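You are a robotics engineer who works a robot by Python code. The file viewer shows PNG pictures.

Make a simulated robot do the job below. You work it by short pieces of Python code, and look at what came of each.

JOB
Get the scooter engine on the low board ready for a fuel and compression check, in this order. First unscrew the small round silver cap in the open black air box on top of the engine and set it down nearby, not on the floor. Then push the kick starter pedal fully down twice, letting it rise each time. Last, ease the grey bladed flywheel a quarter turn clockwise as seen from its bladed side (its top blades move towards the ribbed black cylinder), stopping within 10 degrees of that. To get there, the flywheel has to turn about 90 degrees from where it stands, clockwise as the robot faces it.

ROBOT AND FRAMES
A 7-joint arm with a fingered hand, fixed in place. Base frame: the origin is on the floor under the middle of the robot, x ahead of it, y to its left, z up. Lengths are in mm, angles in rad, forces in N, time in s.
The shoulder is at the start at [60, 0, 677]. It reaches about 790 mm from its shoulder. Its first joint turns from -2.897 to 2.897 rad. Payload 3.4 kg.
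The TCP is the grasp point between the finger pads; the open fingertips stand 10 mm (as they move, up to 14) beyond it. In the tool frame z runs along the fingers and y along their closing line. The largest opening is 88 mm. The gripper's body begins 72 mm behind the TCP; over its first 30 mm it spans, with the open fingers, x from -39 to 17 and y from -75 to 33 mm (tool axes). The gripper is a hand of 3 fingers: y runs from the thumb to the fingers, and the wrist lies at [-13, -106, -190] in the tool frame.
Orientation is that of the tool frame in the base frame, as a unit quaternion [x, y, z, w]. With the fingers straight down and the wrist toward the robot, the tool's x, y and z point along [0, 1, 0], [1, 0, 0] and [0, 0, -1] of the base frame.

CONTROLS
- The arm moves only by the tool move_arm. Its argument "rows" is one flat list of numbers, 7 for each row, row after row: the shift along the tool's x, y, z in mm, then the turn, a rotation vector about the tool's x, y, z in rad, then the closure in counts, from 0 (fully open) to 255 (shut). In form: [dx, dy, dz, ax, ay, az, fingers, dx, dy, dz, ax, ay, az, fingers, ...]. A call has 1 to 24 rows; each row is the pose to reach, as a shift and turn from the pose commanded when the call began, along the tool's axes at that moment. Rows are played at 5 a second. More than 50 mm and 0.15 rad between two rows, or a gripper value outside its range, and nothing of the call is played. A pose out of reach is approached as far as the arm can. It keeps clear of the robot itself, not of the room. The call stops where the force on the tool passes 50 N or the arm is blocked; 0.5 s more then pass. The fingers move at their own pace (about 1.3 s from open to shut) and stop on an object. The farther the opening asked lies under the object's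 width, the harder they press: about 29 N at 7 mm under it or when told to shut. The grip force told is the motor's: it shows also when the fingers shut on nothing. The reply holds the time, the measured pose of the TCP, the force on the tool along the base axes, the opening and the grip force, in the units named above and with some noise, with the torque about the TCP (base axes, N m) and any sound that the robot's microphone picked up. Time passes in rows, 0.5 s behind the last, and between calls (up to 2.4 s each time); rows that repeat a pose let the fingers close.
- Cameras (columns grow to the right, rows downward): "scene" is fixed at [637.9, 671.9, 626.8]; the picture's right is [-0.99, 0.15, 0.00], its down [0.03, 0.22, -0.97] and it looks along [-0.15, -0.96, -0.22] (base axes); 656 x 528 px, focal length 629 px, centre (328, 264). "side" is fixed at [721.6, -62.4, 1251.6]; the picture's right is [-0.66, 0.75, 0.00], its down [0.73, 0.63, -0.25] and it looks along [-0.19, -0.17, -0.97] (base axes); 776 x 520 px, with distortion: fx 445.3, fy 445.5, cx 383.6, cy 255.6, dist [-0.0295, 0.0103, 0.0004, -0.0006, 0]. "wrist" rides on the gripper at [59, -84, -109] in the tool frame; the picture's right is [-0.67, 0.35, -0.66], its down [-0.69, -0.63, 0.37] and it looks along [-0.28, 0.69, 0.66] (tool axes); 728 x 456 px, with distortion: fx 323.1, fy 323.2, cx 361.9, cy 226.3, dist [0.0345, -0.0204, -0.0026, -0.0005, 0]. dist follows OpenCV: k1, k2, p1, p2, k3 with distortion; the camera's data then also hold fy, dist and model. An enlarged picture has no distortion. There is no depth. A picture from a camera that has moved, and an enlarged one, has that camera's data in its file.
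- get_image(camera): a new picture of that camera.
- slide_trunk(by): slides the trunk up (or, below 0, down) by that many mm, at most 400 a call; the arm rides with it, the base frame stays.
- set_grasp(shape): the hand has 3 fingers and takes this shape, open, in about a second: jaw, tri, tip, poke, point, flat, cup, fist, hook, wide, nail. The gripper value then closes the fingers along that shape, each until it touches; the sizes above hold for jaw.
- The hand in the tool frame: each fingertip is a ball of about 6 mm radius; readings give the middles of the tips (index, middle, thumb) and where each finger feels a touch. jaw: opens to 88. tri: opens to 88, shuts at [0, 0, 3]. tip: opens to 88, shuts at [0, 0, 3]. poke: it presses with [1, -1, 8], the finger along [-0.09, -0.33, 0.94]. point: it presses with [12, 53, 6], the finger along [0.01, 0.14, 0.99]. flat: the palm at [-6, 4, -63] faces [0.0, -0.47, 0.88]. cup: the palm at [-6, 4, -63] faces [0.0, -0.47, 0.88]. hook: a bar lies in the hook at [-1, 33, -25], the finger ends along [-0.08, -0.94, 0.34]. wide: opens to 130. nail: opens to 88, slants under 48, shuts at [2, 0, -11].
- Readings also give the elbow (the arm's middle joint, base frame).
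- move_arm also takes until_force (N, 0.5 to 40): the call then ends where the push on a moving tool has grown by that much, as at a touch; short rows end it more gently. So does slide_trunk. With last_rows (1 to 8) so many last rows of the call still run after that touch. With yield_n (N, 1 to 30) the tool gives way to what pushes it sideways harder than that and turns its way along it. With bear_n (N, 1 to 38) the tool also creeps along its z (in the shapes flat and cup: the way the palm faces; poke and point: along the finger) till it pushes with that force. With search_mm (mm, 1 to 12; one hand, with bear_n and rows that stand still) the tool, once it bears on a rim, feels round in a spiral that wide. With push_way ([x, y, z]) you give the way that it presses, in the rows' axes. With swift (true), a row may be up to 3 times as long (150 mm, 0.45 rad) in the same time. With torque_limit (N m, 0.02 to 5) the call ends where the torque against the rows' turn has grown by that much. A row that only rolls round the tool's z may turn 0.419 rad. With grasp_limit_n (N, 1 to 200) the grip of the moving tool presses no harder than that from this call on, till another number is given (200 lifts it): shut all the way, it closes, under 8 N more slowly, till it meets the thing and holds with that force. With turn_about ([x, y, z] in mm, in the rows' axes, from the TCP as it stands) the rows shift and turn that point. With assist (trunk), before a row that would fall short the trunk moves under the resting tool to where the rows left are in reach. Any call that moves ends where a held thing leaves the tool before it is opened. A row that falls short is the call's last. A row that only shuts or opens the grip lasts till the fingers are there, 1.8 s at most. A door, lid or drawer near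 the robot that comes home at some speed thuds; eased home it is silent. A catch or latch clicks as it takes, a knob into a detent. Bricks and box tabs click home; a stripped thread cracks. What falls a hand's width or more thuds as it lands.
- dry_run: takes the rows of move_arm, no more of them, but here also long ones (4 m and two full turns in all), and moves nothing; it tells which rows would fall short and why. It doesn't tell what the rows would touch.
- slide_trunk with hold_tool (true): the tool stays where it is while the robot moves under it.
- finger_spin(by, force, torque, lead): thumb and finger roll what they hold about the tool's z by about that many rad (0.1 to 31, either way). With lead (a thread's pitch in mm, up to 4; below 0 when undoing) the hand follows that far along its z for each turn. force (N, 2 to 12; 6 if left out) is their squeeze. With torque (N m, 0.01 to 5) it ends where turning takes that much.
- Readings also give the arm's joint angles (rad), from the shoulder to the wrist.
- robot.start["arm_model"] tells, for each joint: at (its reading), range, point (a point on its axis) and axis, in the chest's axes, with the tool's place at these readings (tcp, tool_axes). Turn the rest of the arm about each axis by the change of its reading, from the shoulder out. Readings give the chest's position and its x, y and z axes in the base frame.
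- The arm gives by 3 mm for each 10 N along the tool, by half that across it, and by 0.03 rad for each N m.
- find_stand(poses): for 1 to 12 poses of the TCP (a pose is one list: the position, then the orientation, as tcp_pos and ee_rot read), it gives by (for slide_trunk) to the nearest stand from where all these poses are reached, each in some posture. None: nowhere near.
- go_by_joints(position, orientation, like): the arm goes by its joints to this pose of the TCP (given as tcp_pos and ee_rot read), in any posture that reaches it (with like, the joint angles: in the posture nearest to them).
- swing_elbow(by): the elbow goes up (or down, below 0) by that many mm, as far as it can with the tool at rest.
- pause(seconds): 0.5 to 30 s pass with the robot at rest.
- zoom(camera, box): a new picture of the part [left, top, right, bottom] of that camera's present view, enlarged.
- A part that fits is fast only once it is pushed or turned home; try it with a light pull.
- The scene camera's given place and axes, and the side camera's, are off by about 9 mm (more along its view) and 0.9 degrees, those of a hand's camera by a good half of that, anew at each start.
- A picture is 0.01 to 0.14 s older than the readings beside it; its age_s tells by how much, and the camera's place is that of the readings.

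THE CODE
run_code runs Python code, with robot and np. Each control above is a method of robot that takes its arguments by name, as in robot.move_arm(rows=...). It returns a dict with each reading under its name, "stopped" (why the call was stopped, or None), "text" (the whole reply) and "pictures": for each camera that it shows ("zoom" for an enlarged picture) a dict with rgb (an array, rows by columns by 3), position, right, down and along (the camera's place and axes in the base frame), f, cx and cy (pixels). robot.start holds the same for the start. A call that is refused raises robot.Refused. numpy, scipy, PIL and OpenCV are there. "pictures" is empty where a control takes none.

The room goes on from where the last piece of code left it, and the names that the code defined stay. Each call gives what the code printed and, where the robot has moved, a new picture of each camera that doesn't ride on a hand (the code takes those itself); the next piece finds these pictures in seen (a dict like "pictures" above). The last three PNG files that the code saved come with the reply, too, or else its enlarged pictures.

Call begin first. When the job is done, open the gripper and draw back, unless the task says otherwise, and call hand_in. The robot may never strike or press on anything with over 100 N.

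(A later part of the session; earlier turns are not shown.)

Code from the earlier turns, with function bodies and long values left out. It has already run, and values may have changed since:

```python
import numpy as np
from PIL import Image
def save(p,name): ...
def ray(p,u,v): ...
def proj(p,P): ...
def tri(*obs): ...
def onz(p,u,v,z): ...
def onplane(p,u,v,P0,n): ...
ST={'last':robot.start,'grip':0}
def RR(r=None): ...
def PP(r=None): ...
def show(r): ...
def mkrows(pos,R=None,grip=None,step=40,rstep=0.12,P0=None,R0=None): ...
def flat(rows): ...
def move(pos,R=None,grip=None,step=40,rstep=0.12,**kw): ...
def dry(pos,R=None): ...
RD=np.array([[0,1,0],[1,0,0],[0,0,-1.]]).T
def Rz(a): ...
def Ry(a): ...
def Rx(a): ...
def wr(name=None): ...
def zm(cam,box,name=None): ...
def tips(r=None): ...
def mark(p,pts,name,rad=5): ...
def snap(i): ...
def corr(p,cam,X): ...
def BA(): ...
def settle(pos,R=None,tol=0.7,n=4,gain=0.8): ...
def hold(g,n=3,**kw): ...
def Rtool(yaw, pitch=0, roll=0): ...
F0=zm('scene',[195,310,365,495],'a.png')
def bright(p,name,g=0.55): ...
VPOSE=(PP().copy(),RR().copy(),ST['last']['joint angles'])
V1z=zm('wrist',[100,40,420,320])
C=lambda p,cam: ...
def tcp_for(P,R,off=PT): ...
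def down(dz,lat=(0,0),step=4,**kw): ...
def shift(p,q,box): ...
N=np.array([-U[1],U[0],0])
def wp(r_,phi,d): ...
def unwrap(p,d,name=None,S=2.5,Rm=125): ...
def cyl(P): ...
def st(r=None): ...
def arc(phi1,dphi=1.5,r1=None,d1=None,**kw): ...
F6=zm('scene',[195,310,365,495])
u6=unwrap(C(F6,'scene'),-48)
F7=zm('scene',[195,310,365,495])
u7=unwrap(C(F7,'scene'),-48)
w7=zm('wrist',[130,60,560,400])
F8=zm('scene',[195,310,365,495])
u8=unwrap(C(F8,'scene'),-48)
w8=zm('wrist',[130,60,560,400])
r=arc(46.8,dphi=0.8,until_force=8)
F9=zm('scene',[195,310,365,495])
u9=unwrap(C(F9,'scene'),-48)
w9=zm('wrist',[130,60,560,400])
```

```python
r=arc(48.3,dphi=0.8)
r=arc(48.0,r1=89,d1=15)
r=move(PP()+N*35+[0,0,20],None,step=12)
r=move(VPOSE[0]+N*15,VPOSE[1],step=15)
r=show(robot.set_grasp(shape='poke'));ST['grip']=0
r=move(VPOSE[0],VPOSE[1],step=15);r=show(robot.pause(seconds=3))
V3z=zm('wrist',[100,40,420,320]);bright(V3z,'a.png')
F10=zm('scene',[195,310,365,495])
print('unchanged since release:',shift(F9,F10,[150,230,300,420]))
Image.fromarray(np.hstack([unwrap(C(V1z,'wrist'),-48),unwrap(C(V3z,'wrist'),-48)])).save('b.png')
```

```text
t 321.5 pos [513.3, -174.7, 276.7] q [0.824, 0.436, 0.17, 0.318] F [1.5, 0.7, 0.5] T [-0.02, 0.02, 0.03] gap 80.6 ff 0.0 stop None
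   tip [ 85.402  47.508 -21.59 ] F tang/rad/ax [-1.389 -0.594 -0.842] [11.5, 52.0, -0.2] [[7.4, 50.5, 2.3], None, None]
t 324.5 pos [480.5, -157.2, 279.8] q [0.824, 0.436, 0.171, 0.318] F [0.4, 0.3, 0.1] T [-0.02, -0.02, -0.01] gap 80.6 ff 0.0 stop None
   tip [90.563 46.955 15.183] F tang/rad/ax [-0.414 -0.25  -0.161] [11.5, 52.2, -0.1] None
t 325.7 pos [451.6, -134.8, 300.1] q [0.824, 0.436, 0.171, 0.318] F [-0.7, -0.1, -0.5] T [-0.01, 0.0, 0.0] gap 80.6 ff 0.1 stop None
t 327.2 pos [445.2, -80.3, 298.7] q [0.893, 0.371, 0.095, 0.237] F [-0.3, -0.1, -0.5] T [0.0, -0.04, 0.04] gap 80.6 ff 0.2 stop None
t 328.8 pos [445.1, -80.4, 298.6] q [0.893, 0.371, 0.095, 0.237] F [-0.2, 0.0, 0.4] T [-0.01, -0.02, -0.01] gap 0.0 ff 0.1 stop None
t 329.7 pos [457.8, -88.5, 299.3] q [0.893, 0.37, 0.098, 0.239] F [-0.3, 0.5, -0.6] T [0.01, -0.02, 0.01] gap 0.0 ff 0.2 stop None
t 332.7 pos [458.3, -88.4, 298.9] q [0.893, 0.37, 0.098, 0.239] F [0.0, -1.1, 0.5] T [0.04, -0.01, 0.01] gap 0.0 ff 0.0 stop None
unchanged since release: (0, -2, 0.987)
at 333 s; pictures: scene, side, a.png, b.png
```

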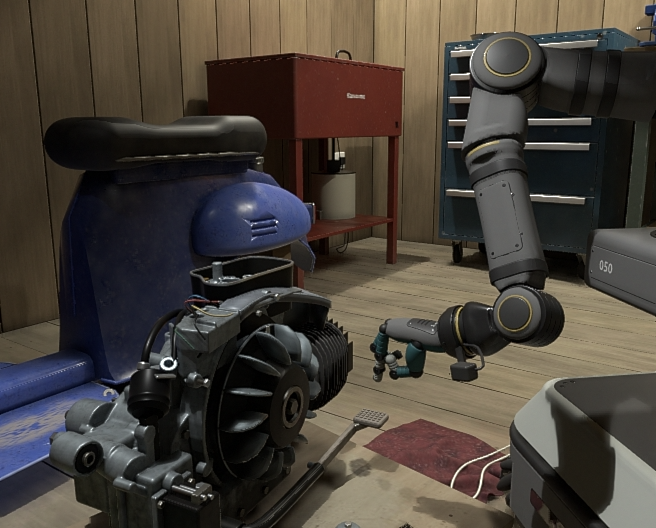

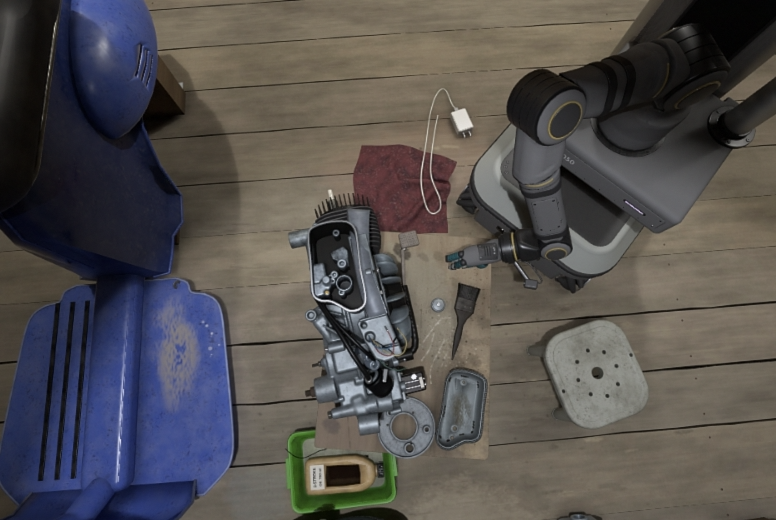

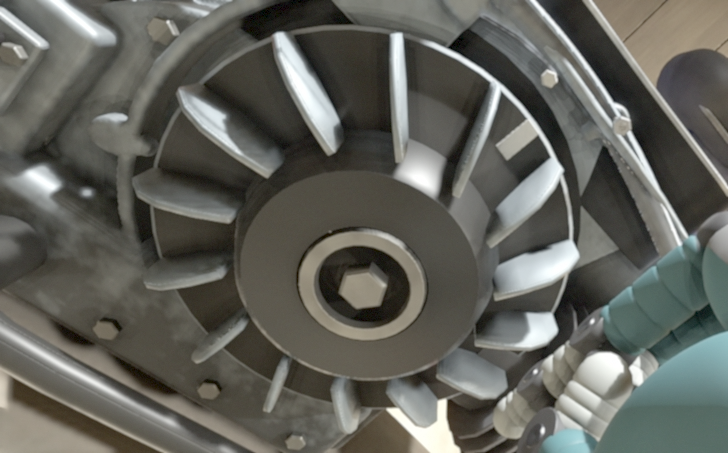

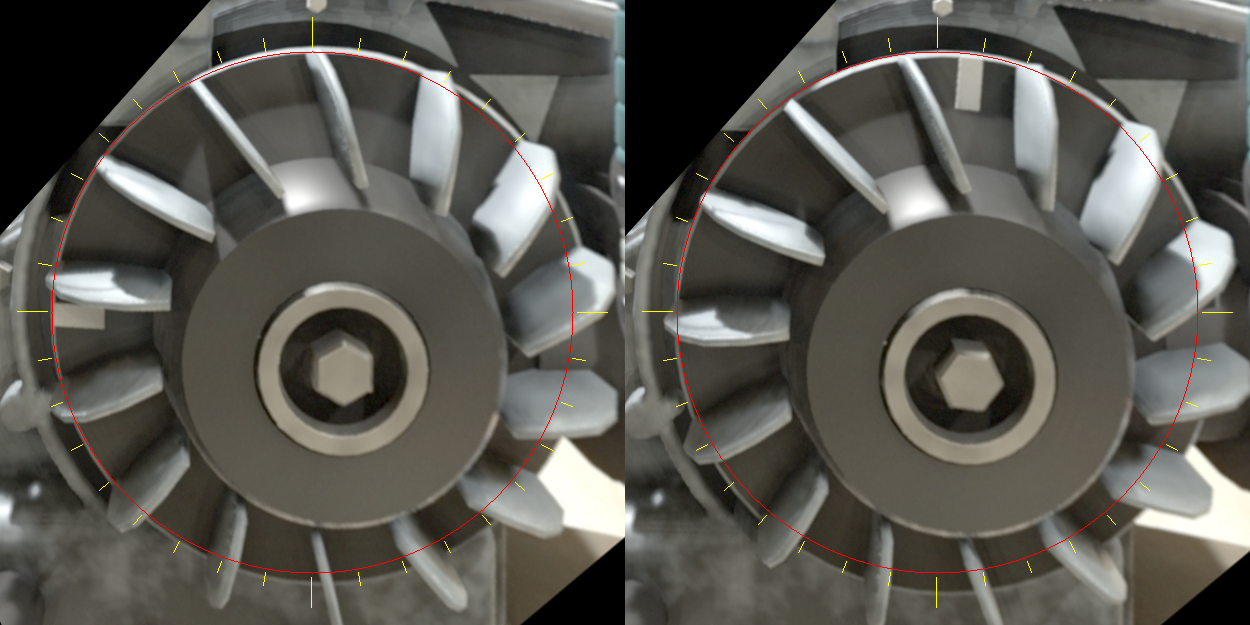

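```python
r=move([430,-90,450],Rtool(-25,10),step=30)
r=move([380,-230,600],RD,step=35)
r=show(robot.set_grasp(shape='jaw'))
r=show(robot.pause(seconds=5))
F11=zm('scene',[195,310,365,495]);bright(F11,'a.png')
print('flywheel',shift(F10,F11,[150,230,300,420]),'pedal',shift(F0,F11,[545,285,635,335]))
zm('side',[280,180,520,470],'b.png');
```

```text
t 334.5 pos [427.7, -92.5, 449.8] q [0.839, 0.537, 0.045, 0.075] F [0.4, 0.0, 0.4] T [0.01, -0.01, 0.0] gap 0.0 ff 0.1 stop None
t 337.2 pos [379.9, -230.5, 599.3] q [0.709, 0.706, 0.003, 0.0] F [0.7, -0.5, 0.3] T [0.04, 0.04, 0.0] gap 0.0 ff 0.1 stop None
t 338.1 pos [381.2, -230.5, 598.7] q [0.709, 0.706, 0.003, 0.0] F [-0.1, 0.4, 0.6] T [-0.03, 0.02, 0.02] gap 79.4 ff 0.0 stop None
t 343.2 pos [381.2, -230.6, 598.7] q [0.709, 0.706, 0.003, 0.0] F [-0.7, -0.8, -0.5] T [0.02, 0.01, 0.01] gap 88.1 ff 0.0 stop None
flywheel (0, 0, 0.999) pedal (0, 0, 0.999)
at 343 s; pictures: scene, side, a.png, b.png
```

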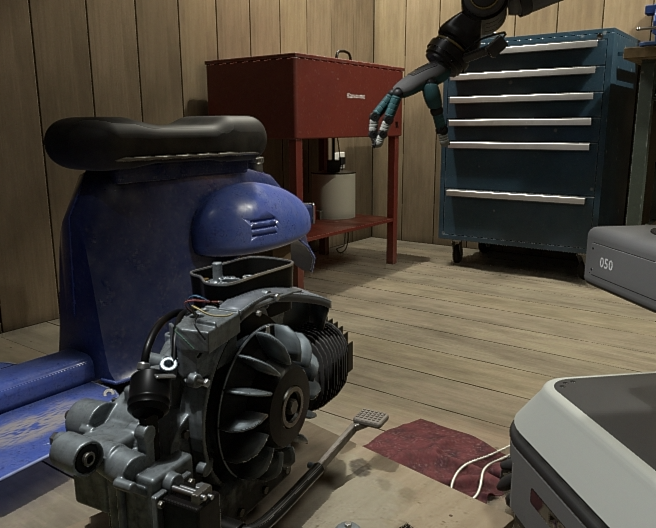

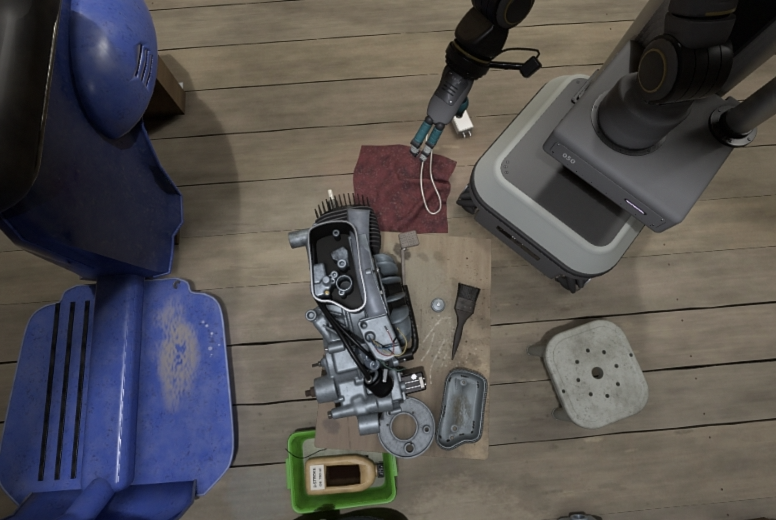

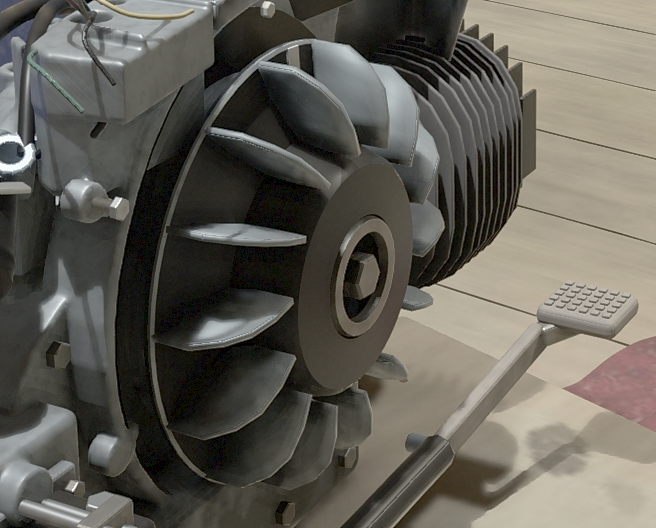

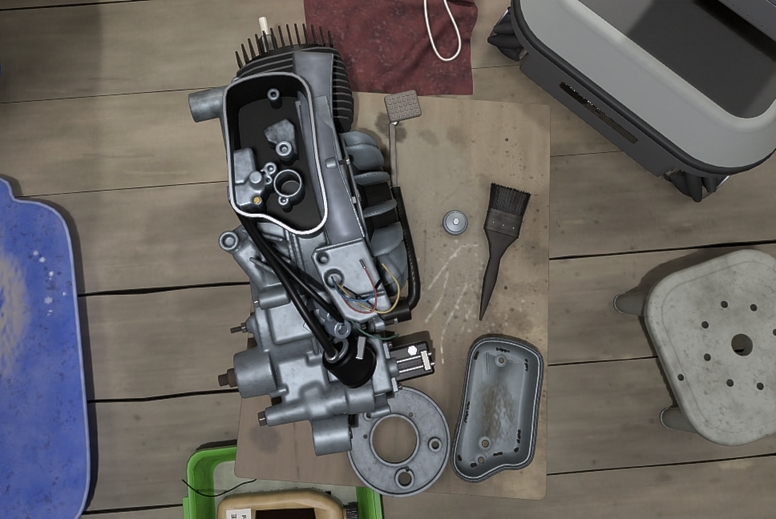

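Request:
hand_in()

```text
Handed in.
```

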